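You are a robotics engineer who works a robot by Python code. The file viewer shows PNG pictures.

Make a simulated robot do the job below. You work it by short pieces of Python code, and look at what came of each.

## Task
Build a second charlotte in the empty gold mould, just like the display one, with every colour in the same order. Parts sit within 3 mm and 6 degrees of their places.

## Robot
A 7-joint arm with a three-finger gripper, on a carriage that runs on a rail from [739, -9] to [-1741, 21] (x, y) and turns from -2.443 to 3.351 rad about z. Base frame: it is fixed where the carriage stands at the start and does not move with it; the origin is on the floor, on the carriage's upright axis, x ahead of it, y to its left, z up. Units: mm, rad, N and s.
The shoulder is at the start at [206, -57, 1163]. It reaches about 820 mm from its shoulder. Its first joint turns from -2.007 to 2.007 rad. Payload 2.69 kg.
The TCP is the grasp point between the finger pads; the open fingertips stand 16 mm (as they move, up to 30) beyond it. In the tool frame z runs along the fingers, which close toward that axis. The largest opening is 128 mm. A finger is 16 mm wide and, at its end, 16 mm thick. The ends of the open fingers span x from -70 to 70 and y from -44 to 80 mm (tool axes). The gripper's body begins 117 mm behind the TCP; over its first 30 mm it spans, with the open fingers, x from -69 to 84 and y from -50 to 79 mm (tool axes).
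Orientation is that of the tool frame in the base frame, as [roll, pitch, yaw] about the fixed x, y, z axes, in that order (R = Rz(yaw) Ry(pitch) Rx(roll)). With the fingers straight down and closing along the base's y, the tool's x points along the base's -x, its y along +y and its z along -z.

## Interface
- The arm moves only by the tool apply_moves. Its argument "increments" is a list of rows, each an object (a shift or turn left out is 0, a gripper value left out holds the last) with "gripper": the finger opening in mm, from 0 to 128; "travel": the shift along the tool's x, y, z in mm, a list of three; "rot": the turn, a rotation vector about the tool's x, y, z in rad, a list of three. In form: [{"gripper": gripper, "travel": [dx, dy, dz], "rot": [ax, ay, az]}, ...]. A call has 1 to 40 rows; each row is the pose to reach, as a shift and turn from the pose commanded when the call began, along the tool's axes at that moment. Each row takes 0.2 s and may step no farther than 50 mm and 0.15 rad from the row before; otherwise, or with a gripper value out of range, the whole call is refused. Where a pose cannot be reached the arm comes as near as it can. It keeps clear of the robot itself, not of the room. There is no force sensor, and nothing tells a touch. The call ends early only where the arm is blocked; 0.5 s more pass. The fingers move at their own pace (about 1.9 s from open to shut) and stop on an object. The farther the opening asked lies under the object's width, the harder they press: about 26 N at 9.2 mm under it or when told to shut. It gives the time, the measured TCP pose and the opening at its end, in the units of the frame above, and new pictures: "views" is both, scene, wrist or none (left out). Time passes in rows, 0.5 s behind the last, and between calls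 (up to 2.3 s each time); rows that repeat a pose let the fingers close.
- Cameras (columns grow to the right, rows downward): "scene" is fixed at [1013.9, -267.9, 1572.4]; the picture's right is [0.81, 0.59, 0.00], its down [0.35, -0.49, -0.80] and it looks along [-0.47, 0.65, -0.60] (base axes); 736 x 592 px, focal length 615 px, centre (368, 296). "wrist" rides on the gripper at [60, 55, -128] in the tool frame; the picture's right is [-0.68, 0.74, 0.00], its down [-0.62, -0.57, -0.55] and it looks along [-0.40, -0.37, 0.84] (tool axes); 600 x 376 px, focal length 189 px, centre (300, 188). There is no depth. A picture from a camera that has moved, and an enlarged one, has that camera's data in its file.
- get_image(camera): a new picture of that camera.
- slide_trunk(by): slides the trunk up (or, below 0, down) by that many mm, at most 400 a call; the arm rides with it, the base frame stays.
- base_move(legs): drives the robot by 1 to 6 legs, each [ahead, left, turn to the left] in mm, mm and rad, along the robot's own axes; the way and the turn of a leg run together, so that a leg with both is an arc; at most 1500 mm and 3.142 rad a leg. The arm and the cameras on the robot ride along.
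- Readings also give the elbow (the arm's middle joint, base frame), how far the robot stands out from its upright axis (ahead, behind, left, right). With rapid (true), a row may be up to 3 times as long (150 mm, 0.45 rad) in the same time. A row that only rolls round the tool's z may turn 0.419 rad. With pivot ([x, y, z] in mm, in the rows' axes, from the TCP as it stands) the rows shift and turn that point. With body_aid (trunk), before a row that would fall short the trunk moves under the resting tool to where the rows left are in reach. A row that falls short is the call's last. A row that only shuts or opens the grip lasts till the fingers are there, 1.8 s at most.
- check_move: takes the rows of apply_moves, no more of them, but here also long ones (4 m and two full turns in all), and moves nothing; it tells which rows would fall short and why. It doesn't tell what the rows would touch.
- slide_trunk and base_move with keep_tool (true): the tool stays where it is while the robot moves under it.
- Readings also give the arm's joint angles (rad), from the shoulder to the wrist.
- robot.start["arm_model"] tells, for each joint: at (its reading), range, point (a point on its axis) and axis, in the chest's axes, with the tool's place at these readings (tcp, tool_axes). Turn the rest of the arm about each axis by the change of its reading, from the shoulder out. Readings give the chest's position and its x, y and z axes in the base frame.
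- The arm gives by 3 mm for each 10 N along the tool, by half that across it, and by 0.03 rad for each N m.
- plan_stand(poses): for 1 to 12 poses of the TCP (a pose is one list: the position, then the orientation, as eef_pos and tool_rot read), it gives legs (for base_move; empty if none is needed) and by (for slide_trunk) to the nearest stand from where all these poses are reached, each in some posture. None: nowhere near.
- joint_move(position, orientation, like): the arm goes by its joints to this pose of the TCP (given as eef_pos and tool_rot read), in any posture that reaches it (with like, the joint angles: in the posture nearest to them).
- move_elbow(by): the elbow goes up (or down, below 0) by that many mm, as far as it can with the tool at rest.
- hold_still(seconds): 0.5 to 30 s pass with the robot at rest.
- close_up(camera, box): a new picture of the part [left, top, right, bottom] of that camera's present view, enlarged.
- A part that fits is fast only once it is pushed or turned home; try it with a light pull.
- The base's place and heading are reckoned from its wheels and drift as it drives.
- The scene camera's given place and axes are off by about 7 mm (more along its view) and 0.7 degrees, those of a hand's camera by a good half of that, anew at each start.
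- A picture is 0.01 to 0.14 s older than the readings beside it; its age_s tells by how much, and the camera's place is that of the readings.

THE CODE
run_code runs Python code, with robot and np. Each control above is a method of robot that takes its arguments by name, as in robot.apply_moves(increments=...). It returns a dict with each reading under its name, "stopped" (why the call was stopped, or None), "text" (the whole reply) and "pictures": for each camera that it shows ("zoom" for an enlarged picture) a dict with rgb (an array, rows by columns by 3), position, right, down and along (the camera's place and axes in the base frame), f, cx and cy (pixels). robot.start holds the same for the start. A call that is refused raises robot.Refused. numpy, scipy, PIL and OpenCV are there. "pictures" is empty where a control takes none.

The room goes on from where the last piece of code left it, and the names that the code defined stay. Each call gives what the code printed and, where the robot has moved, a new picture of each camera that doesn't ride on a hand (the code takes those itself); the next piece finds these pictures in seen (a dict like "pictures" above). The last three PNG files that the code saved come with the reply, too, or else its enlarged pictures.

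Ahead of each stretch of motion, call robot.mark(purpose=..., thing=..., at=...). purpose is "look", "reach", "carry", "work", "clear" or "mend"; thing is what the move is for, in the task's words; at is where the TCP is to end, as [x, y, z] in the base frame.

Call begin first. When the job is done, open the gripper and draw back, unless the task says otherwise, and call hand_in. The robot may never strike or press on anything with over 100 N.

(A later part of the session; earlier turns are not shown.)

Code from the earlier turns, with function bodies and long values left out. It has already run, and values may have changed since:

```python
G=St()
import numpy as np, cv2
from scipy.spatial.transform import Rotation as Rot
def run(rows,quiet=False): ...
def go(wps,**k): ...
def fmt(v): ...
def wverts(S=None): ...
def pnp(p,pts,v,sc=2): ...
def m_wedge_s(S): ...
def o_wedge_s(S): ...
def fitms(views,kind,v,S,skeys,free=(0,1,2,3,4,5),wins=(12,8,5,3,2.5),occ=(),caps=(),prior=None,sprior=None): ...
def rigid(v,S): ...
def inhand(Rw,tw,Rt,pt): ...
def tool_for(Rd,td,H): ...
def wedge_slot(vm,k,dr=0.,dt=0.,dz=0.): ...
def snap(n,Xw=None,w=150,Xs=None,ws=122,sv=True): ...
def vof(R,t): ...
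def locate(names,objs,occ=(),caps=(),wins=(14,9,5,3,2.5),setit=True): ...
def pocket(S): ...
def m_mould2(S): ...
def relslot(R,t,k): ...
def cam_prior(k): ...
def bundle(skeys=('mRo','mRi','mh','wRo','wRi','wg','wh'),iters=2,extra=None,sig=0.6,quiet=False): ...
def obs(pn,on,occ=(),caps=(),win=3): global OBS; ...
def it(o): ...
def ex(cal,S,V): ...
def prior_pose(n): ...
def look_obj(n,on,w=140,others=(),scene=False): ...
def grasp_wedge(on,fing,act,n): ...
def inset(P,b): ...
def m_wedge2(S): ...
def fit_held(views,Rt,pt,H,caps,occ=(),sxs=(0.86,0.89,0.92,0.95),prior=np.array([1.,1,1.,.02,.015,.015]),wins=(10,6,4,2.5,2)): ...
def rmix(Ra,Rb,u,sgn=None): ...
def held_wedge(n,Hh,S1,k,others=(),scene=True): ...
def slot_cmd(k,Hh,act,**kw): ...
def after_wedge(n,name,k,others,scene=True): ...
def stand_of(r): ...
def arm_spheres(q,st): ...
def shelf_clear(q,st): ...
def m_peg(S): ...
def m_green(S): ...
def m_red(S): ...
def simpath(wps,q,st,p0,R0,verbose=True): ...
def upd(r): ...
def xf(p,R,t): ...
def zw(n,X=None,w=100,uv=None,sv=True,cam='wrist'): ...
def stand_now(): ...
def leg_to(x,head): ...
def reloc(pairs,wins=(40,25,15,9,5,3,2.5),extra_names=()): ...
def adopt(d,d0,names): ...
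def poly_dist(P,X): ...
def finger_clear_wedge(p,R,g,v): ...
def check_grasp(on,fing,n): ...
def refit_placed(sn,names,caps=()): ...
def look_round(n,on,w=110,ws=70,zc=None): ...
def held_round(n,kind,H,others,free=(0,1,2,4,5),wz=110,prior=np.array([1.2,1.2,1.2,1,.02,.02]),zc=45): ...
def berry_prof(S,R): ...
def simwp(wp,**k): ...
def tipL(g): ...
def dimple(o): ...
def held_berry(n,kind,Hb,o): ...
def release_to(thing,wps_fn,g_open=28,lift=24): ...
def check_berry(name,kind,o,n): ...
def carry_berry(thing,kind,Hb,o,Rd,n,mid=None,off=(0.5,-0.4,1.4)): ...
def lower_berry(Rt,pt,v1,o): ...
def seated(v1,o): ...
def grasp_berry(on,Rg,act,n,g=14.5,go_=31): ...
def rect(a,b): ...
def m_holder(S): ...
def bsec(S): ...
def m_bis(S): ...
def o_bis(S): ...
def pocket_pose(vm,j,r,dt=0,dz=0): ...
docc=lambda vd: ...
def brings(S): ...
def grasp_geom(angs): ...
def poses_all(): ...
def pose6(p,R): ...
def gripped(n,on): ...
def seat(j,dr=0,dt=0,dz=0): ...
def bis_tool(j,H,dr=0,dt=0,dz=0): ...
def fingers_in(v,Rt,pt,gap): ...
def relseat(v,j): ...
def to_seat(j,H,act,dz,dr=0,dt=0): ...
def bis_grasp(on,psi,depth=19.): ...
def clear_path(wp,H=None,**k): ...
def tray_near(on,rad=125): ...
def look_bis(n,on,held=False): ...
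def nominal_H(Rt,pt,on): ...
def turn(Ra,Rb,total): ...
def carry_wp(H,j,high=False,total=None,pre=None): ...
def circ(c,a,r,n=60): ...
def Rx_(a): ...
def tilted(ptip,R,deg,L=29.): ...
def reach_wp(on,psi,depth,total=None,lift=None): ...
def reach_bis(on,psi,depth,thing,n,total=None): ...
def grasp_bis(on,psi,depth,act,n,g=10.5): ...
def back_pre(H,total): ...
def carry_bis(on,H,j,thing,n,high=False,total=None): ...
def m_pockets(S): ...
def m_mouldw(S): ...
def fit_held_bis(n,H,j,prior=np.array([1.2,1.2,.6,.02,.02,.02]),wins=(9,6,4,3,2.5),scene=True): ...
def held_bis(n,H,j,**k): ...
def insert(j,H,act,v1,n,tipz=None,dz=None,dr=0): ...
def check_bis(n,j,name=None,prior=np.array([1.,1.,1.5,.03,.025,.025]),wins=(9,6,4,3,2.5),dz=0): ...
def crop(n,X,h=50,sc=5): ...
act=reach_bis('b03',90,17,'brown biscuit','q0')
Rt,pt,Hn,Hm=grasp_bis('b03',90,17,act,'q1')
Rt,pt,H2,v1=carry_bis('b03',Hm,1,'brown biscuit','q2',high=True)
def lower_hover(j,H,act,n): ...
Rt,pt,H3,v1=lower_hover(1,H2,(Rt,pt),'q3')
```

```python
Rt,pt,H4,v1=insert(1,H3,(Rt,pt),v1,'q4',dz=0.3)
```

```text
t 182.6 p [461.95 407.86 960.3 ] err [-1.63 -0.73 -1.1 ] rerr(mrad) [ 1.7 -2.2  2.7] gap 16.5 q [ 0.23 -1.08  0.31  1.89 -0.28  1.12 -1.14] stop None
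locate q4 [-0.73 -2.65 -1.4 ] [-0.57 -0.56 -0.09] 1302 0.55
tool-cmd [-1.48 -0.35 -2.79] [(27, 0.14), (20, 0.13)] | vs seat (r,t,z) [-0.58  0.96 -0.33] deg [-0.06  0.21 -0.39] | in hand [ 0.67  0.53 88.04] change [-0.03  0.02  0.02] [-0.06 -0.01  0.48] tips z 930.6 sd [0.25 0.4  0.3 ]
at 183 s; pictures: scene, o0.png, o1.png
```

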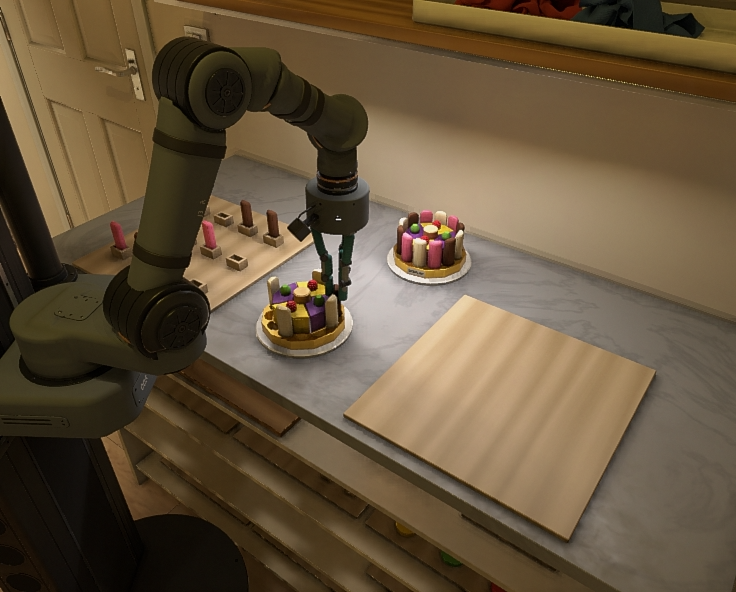

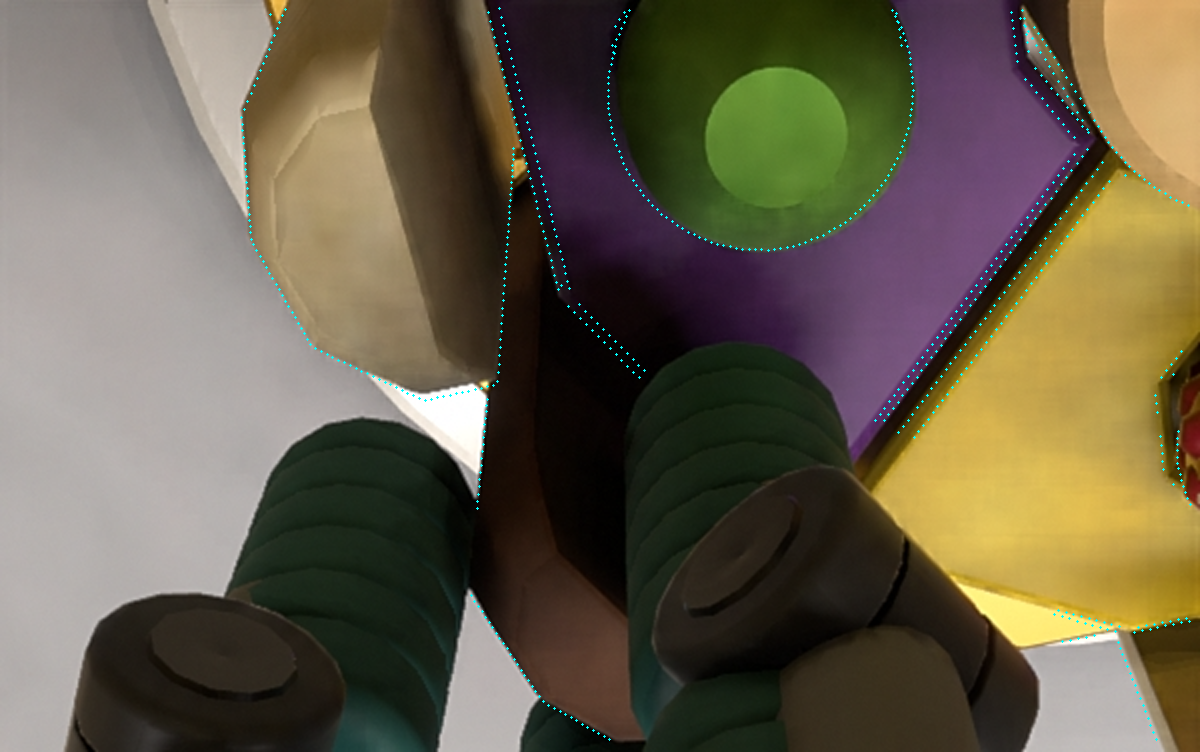

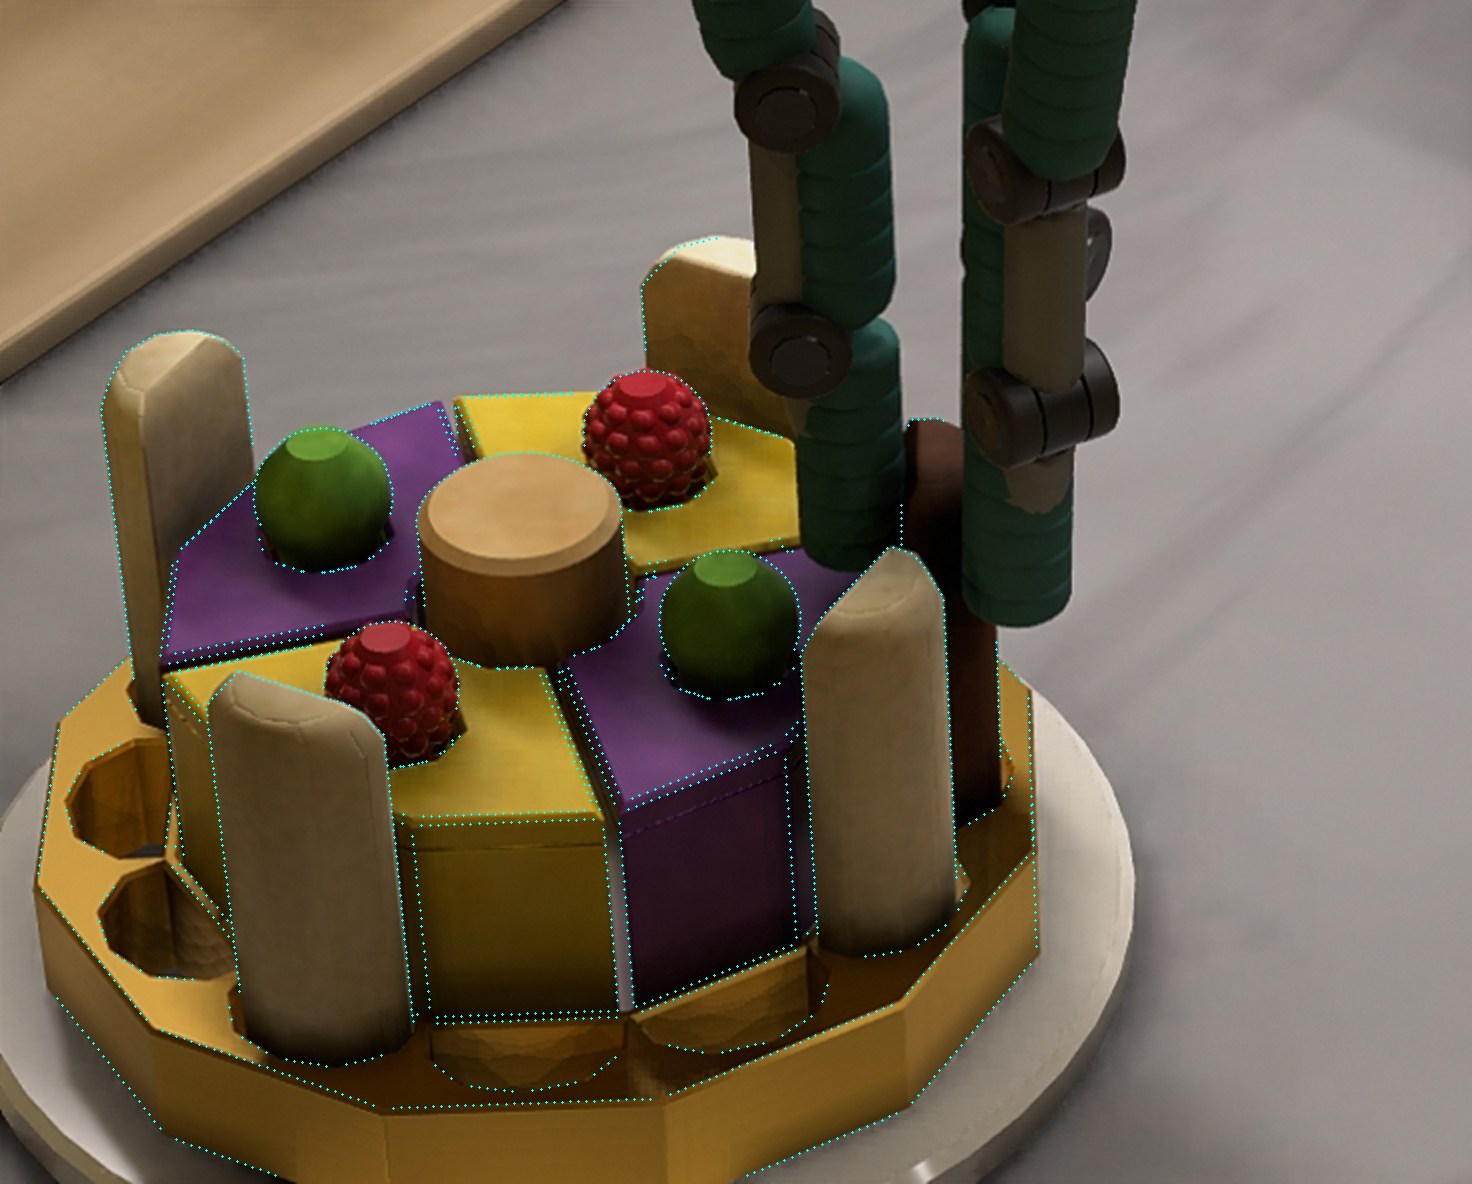

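```python
def let_go(j,thing,n,g=22):
    robot.mark(purpose='clear',thing=thing,at=[float(x) for x in np.r_[G.cp[:2],984]])
    run([(G.cp,G.cR,g)])
    Rt,pt,v1=check_bis(n,j,'B%d'%j);a,b=relseat(v1,j)
    import shutil;shutil.copy('o0.png','r0.png')
    return np.abs(a).max()<1.8 and np.abs(b).max()<3
ok=let_go(1,'brown biscuit','q5')
if ok: act=reach_bis('b12',210,17,'pink biscuit','r0')
```

```text
t 183.1 p [461.85 407.76 960.3 ] err [-1.73 -0.83 -1.1 ] rerr(mrad) [ 1.7 -2.2  2.7] gap 21.8 q [ 0.23 -1.08  0.31  1.89 -0.27  1.12 -1.14] stop None
locate q5 [-0.72 -2.65 -1.46] [-0.59 -0.52 -0.26] 1220 0.58
[(39, 0.23), (36, 0.3)] | vs seat (r,t,z) [-0.69  0.63 -0.92] deg [-0.3   0.17 -0.82] tips z 930.1 sd [0.23 0.38 0.23]
sim: shelf 88 err 0.0 q [-0.45 -1.31  0.39  1.63 -0.37  1.32 -0.12]
t 185.9 p [101.24 425.82 984.  ] err [-0.16 -3.24 -2.  ] rerr(mrad) [ 0.2 -6.3  3.6] gap 27.4 q [-0.42 -1.35  0.41  1.61 -0.38  1.33 -0.12] stop None
shelf now 91
locate r0 [ 0.13 -2.28 -0.54] [-0.99  0.54 -0.86] 342 0.27
tool-cmd [-0.96 -1.79 -1.35] [-0.78 -3.76  4.68] | biscuit shift [-0.01 -0.01  0.  ] [-89.8   0.    0. ] [(59, 0.1)]
at 186 s; pictures: scene, o1.png, r0.png, o0.png
```

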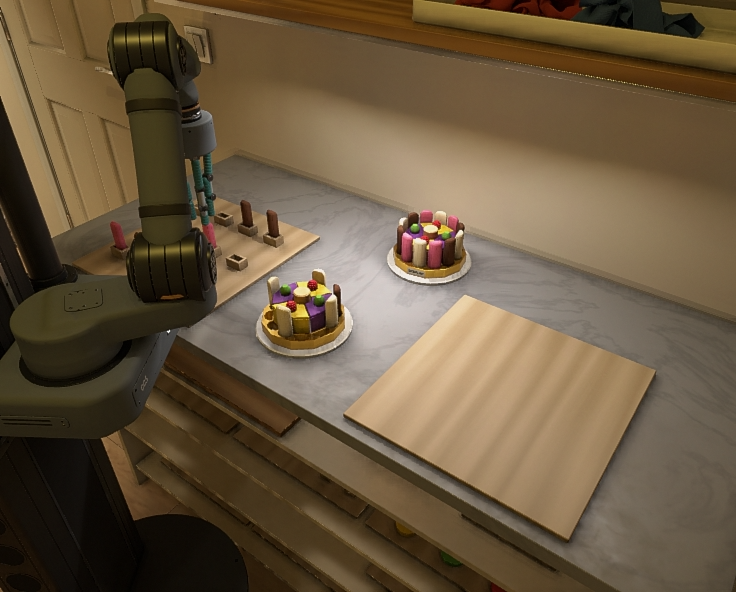

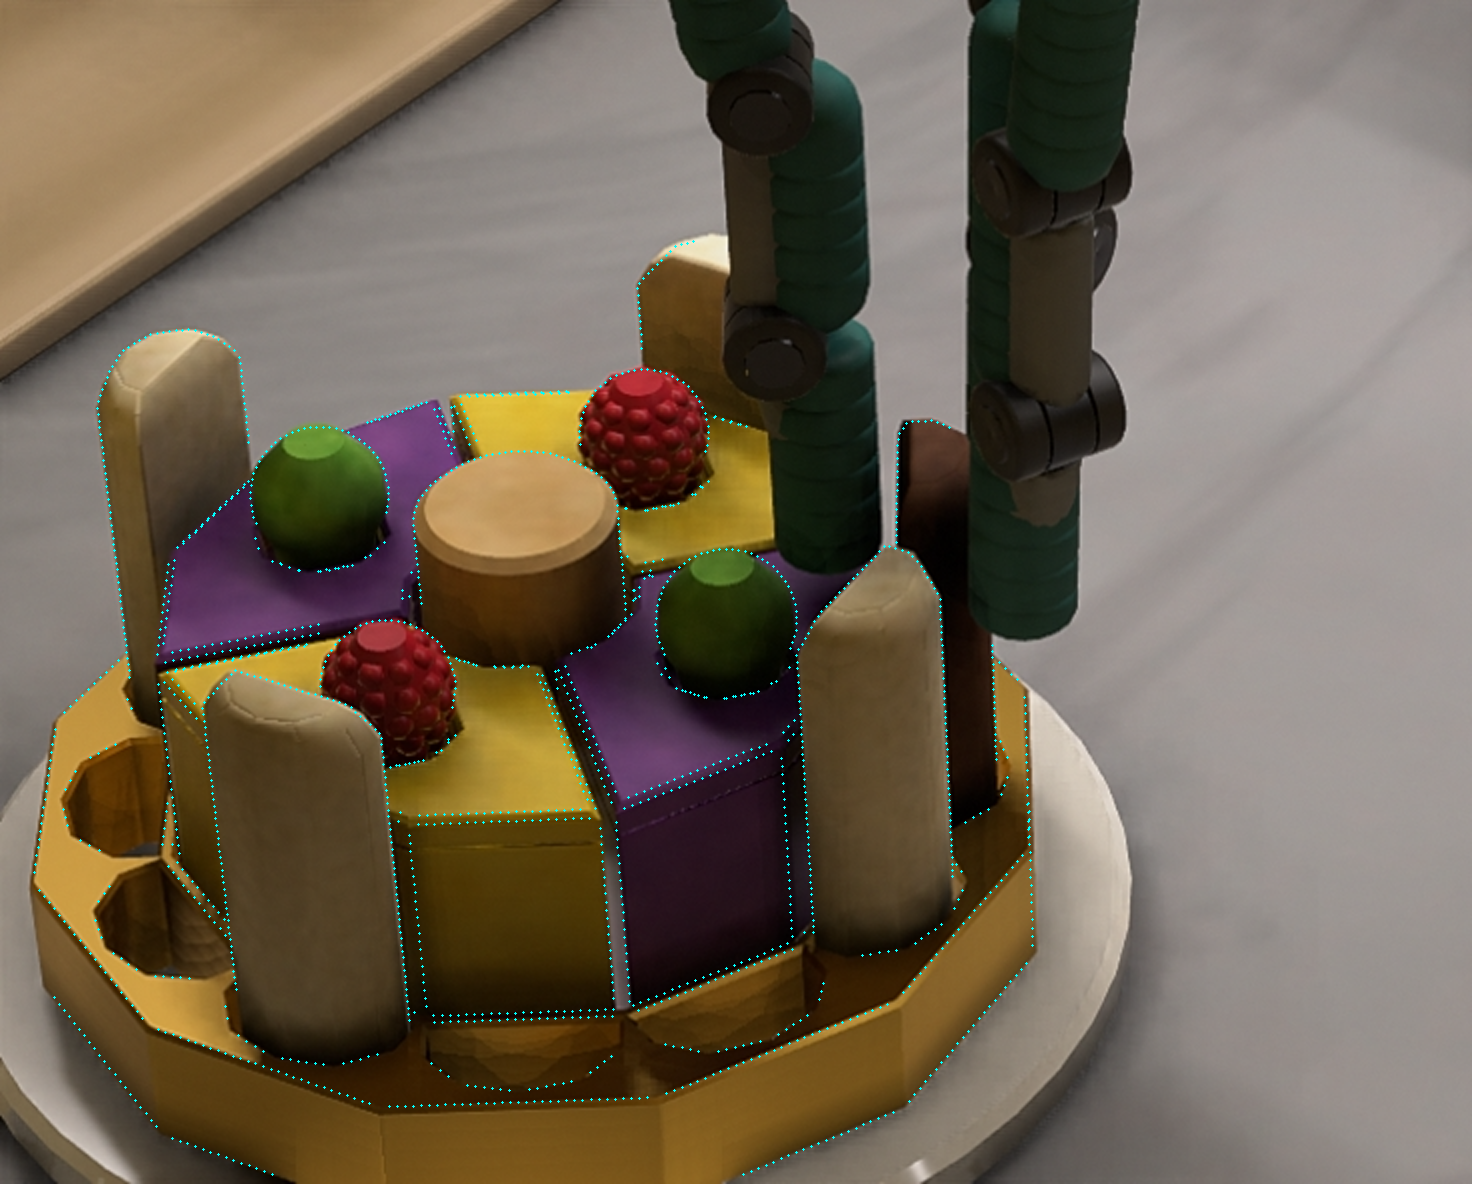

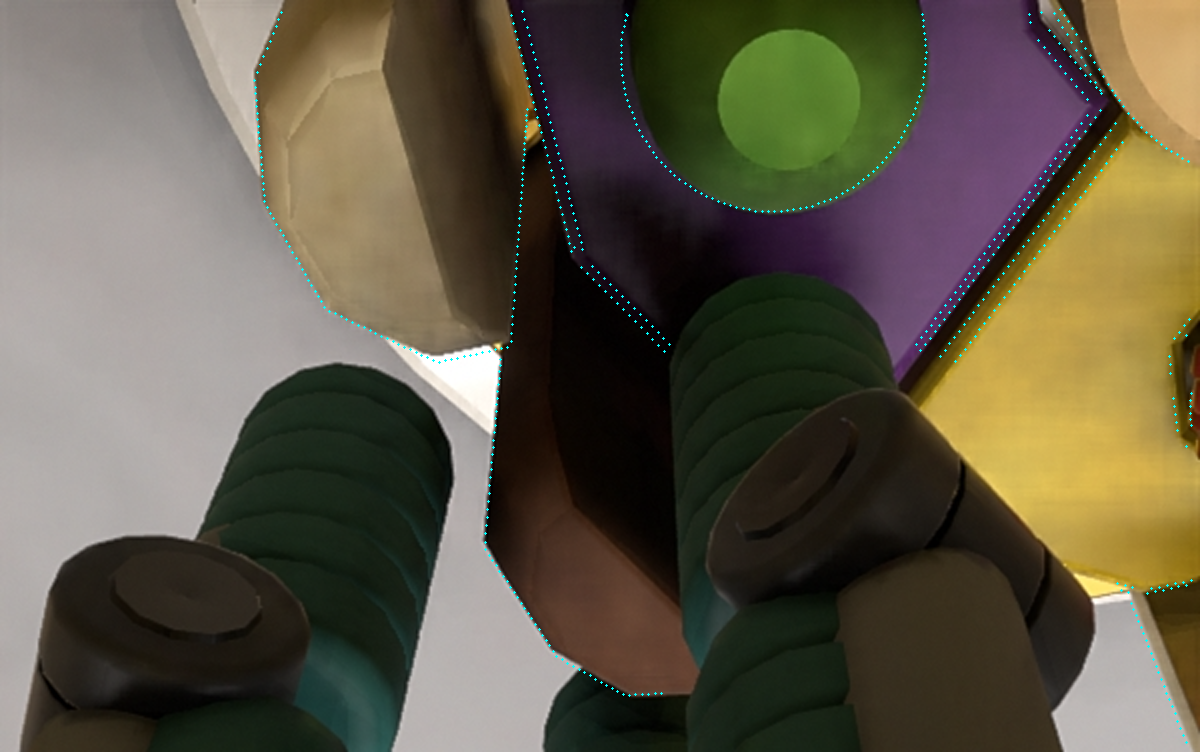

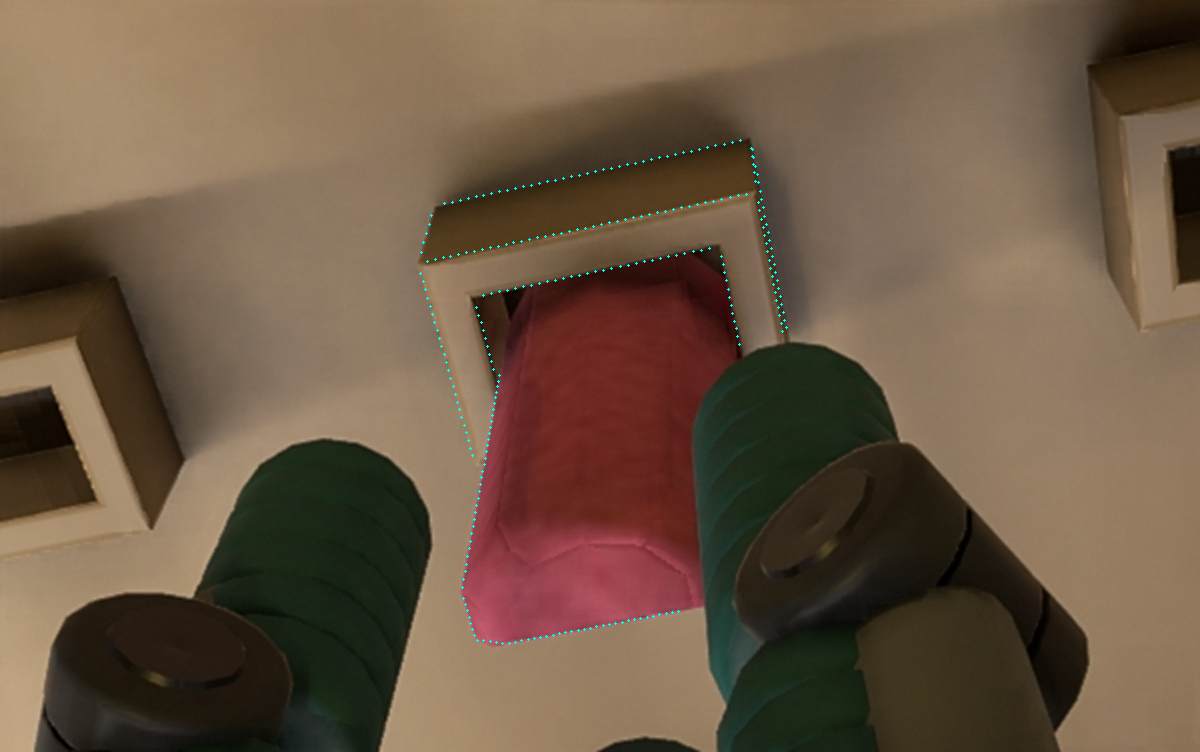

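```python
def fetch(on,psi,act,j,thing,n,total=None,high=True,depth=17):
    Rt,pt,Hn,Hm=grasp_bis(on,psi,depth,act,n+'g')
    import shutil;shutil.copy('o0.png','r0.png')
    assert 14.5<G.gap<17.8 and np.linalg.norm(Hn[1]-Hm[1])<3.5,'unexpected hold'
    Hb=(Rot.from_matrix([Hn[0],Hm[0]]).mean().as_matrix(),(Hn[1]+Hm[1])/2)
    return carry_bis(on,Hb,j,thing,n+'h',high=high,total=total)
Rt,pt,H2,v1=fetch('b12',210,act,4,'pink biscuit','r1')
```

```text
sim: shelf 89 err 0.0 q [-0.39 -1.37  0.45  1.64 -0.34  1.23 -0.1 ]
t 187.7 p [101.24 429.32 957.9 ] err [-1.11 -1.51 -1.53] rerr(mrad) [ 3.6 -5.4  0.7] gap 16.0 q [-0.39 -1.38  0.45  1.65 -0.34  1.22 -0.08] stop None
locate r1g [-1.79 -1.07  0.47] [-0.31  0.96 -0.92] 236 0.38
tool-cmd [-0.47 -0.8  -1.32] [ 4.97 -3.35  2.06] | biscuit shift [-0.05  0.39  0.02] [-91.5  -0.7   0.3] [(25, 0.27)]
[[16.4, -13.3, 60.0], [15.7, 14.4, 60.1], [-7.9, -0.1, 60.5]] gap 16.0
nominal [-1.42 -0.82 88.21] measured [-0.72  0.17 88.2 ] [-0.69  0.74  1.54]
sim: shelf 82 err 0.0 q [-0.05 -1.05  0.11  1.77 -0.44  1.51  1.6 ]
22 rows: [102, 432, 876] [102, 432, 888] [105, 432, 907] [115, 431, 936] [132, 431, 949] [148, 430, 959] [163, 429, 959] [178, 429, 960] [192, 428, 960] [207, 427, 960] [222, 426, 960] [237, 425, 961] [252, 425, 961] [266, 424, 961] [281, 423, 960] [296, 422, 960] [311, 421, 959] [325, 420, 959] [340, 419, 958] [355, 418, 958] [368, 418, 957] [372, 417, 957]
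t 192.6 p [ 368.65  418.72 1044.6 ] err [-2.6  -0.08 -0.52] rerr(mrad) [-0.9  1.9  0.7] gap 16.0 q [-0.08 -1.02  0.1   1.8  -0.43  1.48  1.61] stop None
locate r1h [-0.    0.63 -0.68] [ 1.23  0.51 -0.83] 677 0.56
tool-cmd [-1.27 -1.11 -1.91] [(77, 0.32), (121, 0.47)] | vs seat (r,t,z) [ 1.99  1.26 84.58] deg [-0.4  -0.15  0.7 ] | in hand [-0.75  0.23 87.71] change [ 0.32  0.56 -0.49] [-0.36 -0.05 -0.68] tips z 1015.2 sd [0.08 0.08 0.11]
at 193 s; pictures: scene, r0.png, o0.png, o1.png
```

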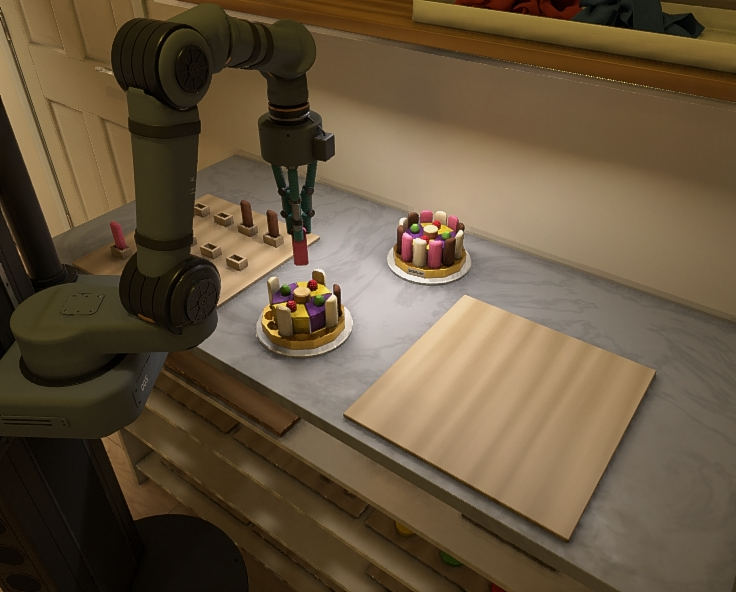

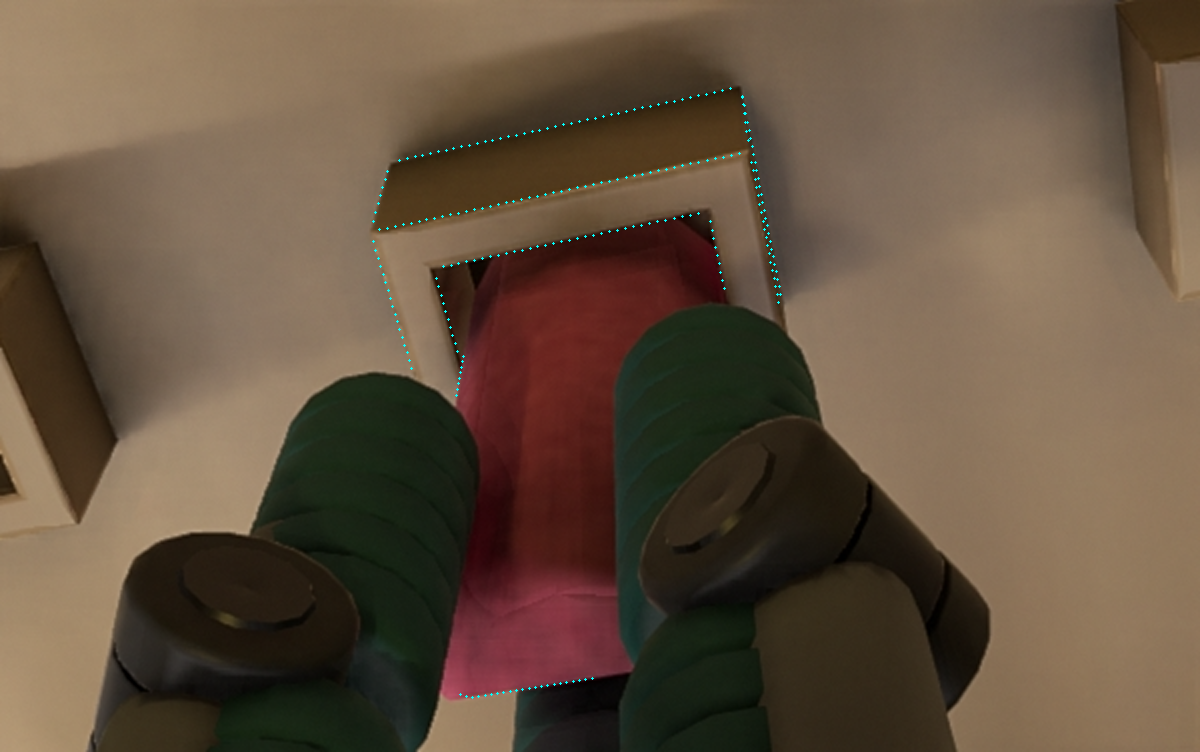

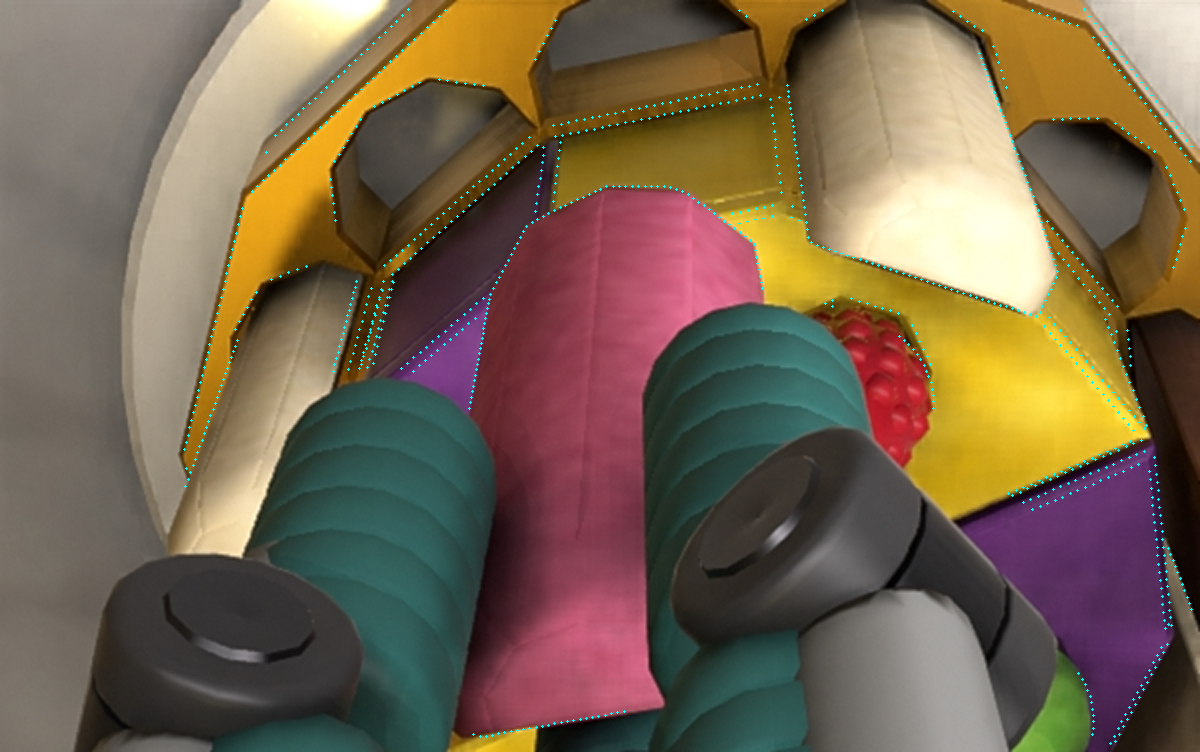

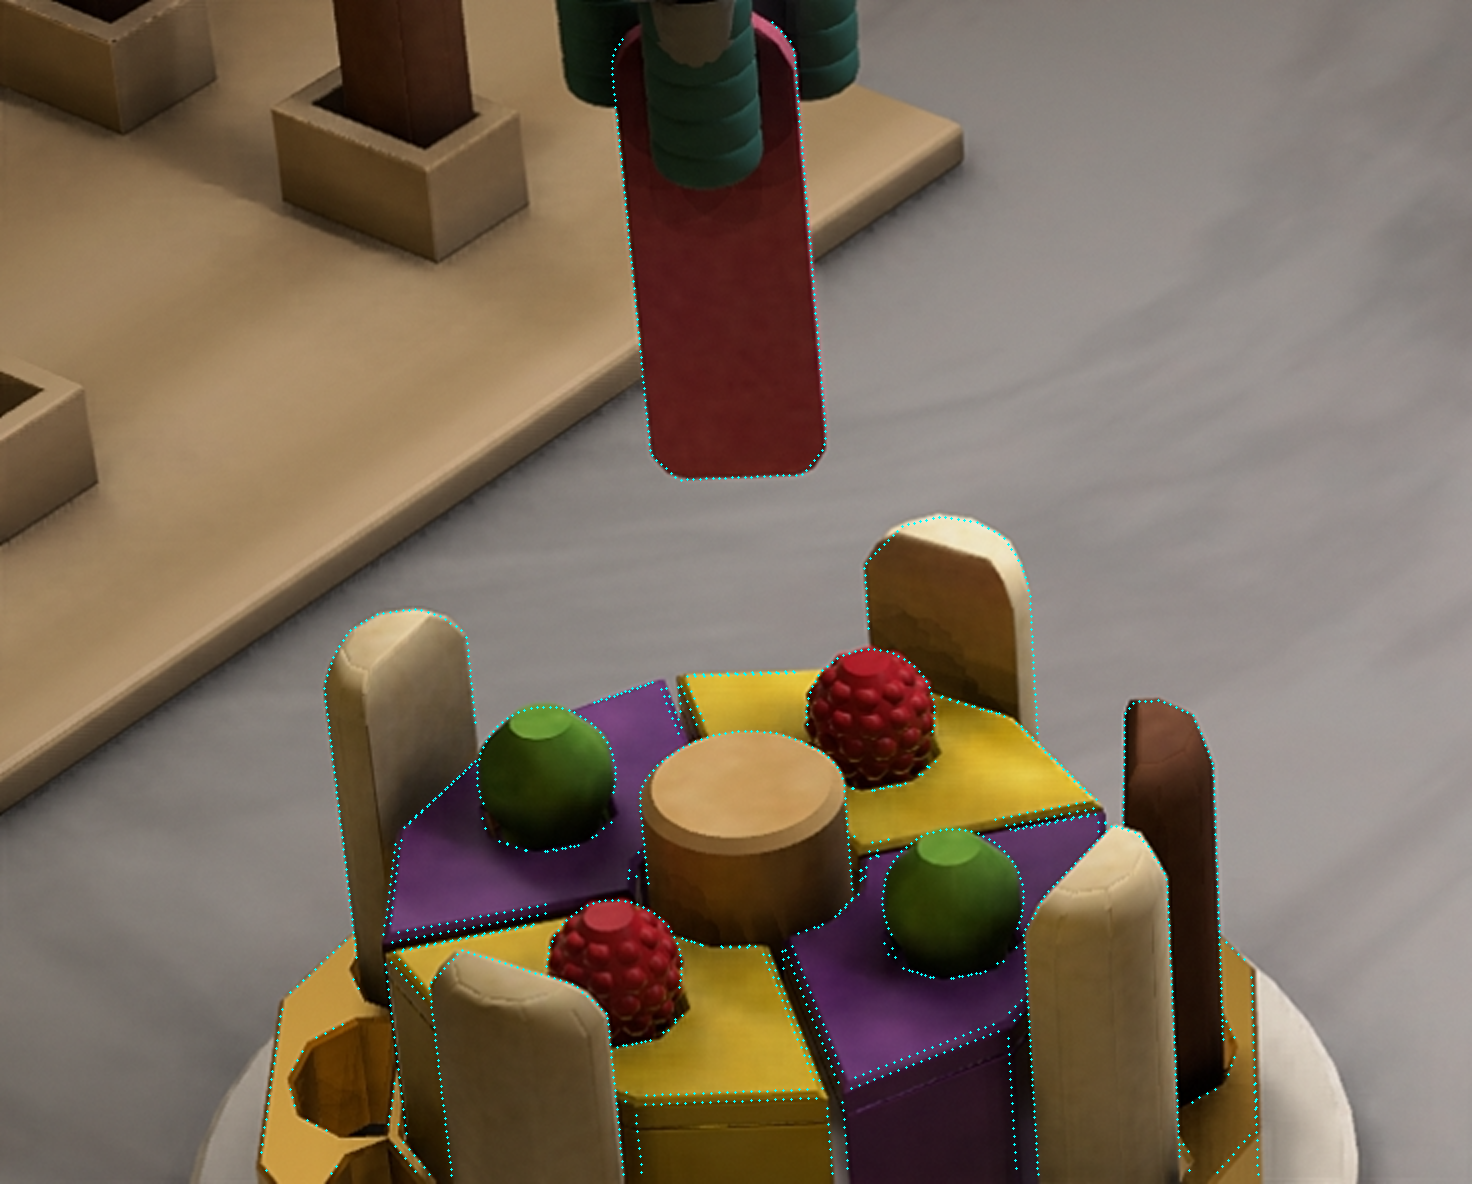

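```python
def put(j,H,act,n):
    Rt,pt,H3,v1=lower_hover(j,H,act,n+'a')
    import shutil;shutil.copy('o0.png','r0.png')
    a,b=relseat(v1,j);assert np.abs(a[:2]).max()<3 and np.abs(b).max()<2.5 and abs(a[2]-26)<2.5,'check'
    return insert(j,H3,(Rt,pt),v1,n+'b',dz=0.2)
Rt,pt,H4,v1=put(4,H2,(Rt,pt),'r2')
```

```text
t 194.0 p [372.55 416.42 984.4 ] err [-1.02 -2.48 -2.15] rerr(mrad) [1.5 1.7 1. ] gap 16.0 q [ 0.04 -1.14  0.21  1.92 -0.33  1.21  1.72] stop None
locate r2a [ 1.36 -1.59 -0.38] [-1.1  -0.89  0.68] 457 0.61
tool-cmd [-0.52 -2.49 -3.14] [(76, 0.37), (56, 0.38)] | vs seat (r,t,z) [-1.09  0.49 24.85] deg [-0.04 -0.01  0.1 ] | in hand [-0.77  0.22 87.63] change [-0.02 -0.02 -0.08] [-0.14 -0.13  0.02] tips z 955.4 sd [0.08 0.12 0.25]
t 195.5 p [372.95 420.12 960.5 ] err [-0.37  0.01 -1.39] rerr(mrad) [2.1 1.2 2.8] gap 16.0 q [ 0.05 -1.16  0.26  1.96 -0.29  1.1   1.76] stop None
locate r2b [-0.02 -0.69 -0.47] [-1.05  0.24  0.57] 385 0.39
tool-cmd [-0.3  -1.42 -2.65] [(19, 0.52), (24, 0.7)] | vs seat (r,t,z) [ 0.73 -0.89  0.89] deg [ 0.14  0.19 -0.15] | in hand [-0.69  0.18 87.43] change [ 0.08 -0.03 -0.2 ] [ 0.28 -0.04  0.21] tips z 931.3 sd [0.29 0.6  0.4 ]
at 195 s; pictures: scene, r0.png, o0.png, o1.png
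```

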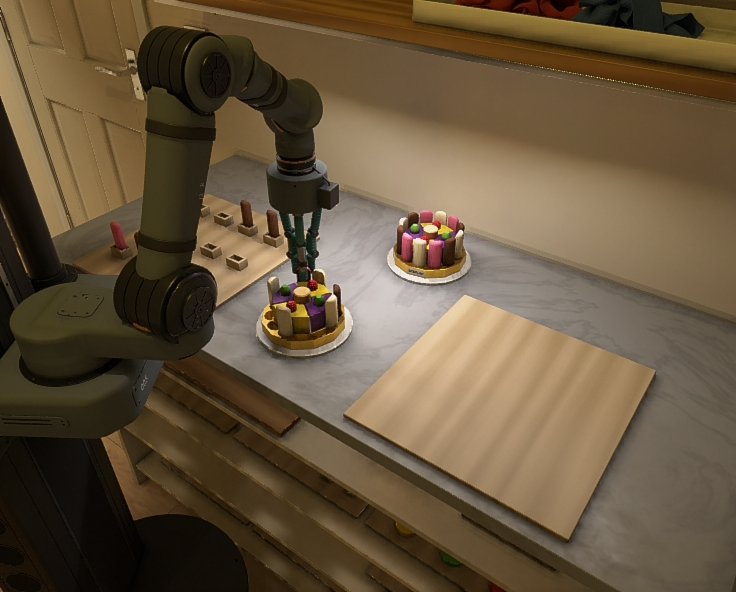

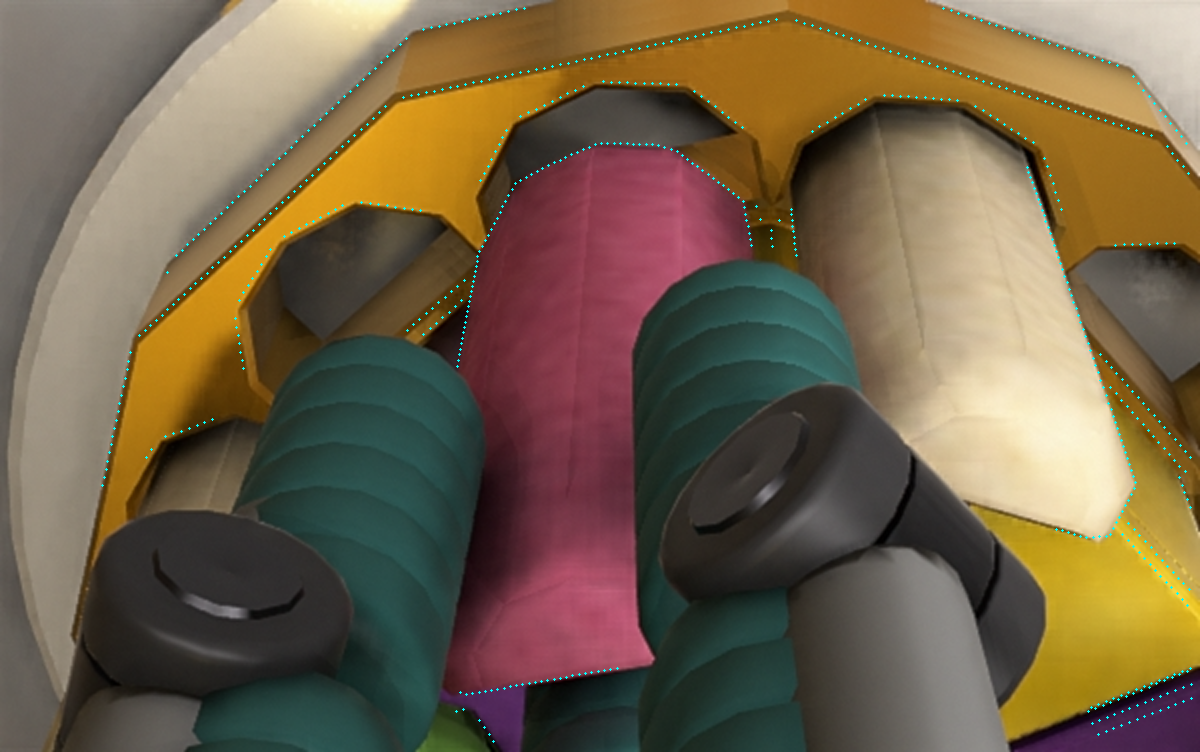

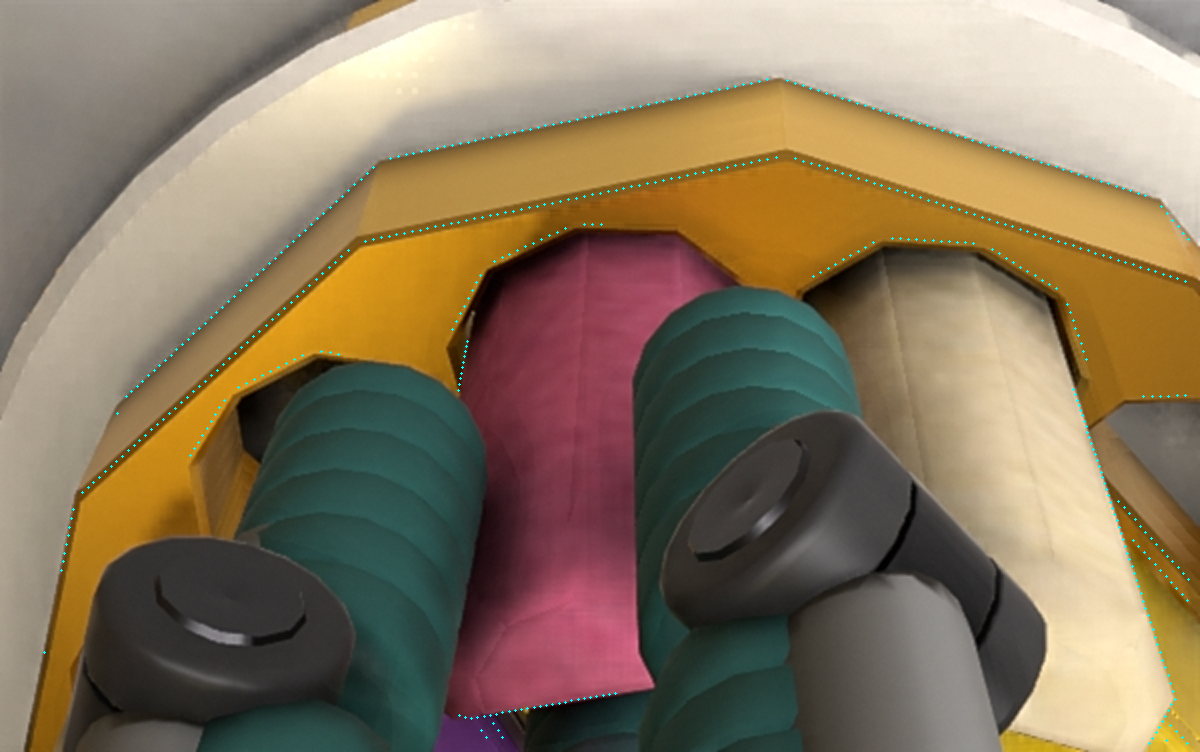

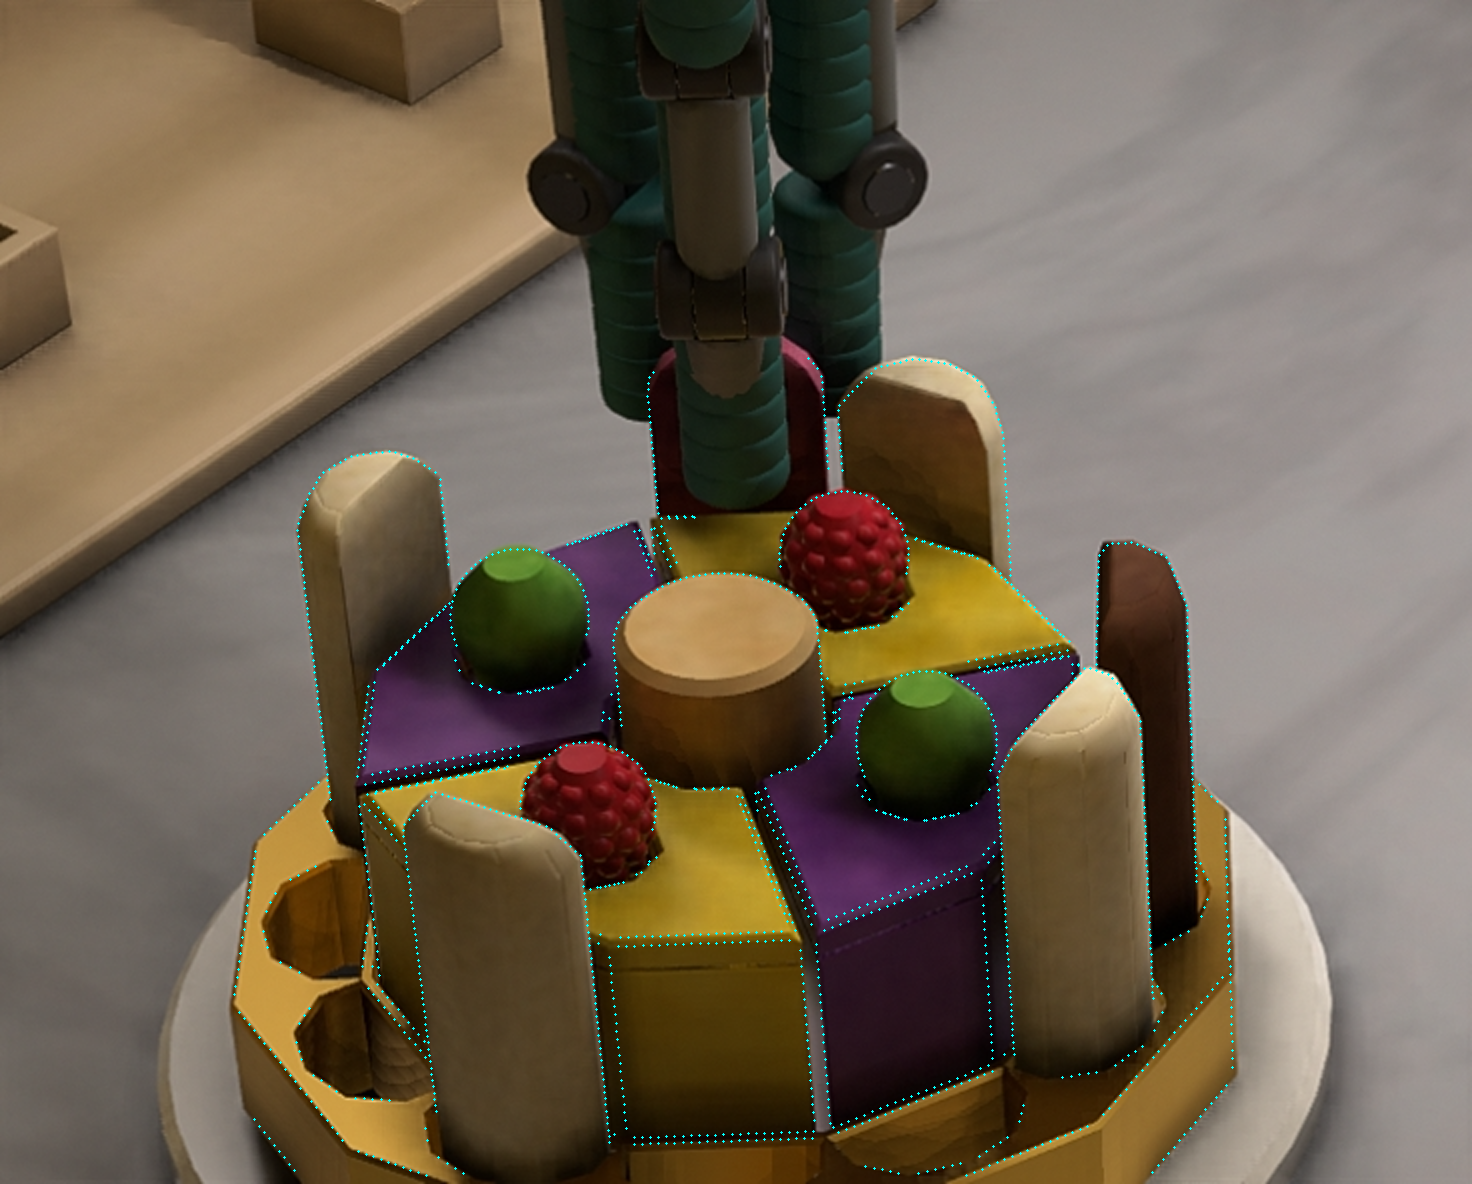

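```python
ok=let_go(4,'pink biscuit','r3')
if ok: act=reach_bis('b02',90,17,'pink biscuit','s0')
```

```text
t 196.0 p [373.05 420.22 960.5 ] err [-0.27  0.11 -1.39] rerr(mrad) [2.1 1.2 2.8] gap 22.2 q [ 0.05 -1.16  0.26  1.96 -0.29  1.1   1.76] stop None
locate r3 [-0.21 -0.61 -0.09] [-0.81 -0.23  0.53] 320 0.62
[(31, 0.57), (25, 0.41)] | vs seat (r,t,z) [-0.08 -0.16 -0.13] deg [ 0.1   0.17 -0.36] tips z 931.0 sd [0.3  0.77 0.3 ]
sim: shelf 95 err 0.0 q [-0.44 -1.58  0.17  1.96 -0.32  1.18  2.27]
t 198.7 p [100.98 319.22 983.1 ] err [-1.12 -0.04 -2.9 ] rerr(mrad) [-3.6 -3.  -0.2] gap 28.5 q [-0.46 -1.56  0.17  1.98 -0.32  1.17  2.28] stop None
shelf now 196
locate s0 [-0.17  0.7   0.88] [-0.01  0.11 -0.  ] 255 0.35
tool-cmd [-0.94 -0.3  -2.46] [-3.35 -2.98 -0.68] | biscuit shift [-0.07  0.03  0.  ] [-89.8   0.    0. ] [(62, 0.21)]
at 199 s; pictures: scene, o1.png, r0.png, o0.png
```

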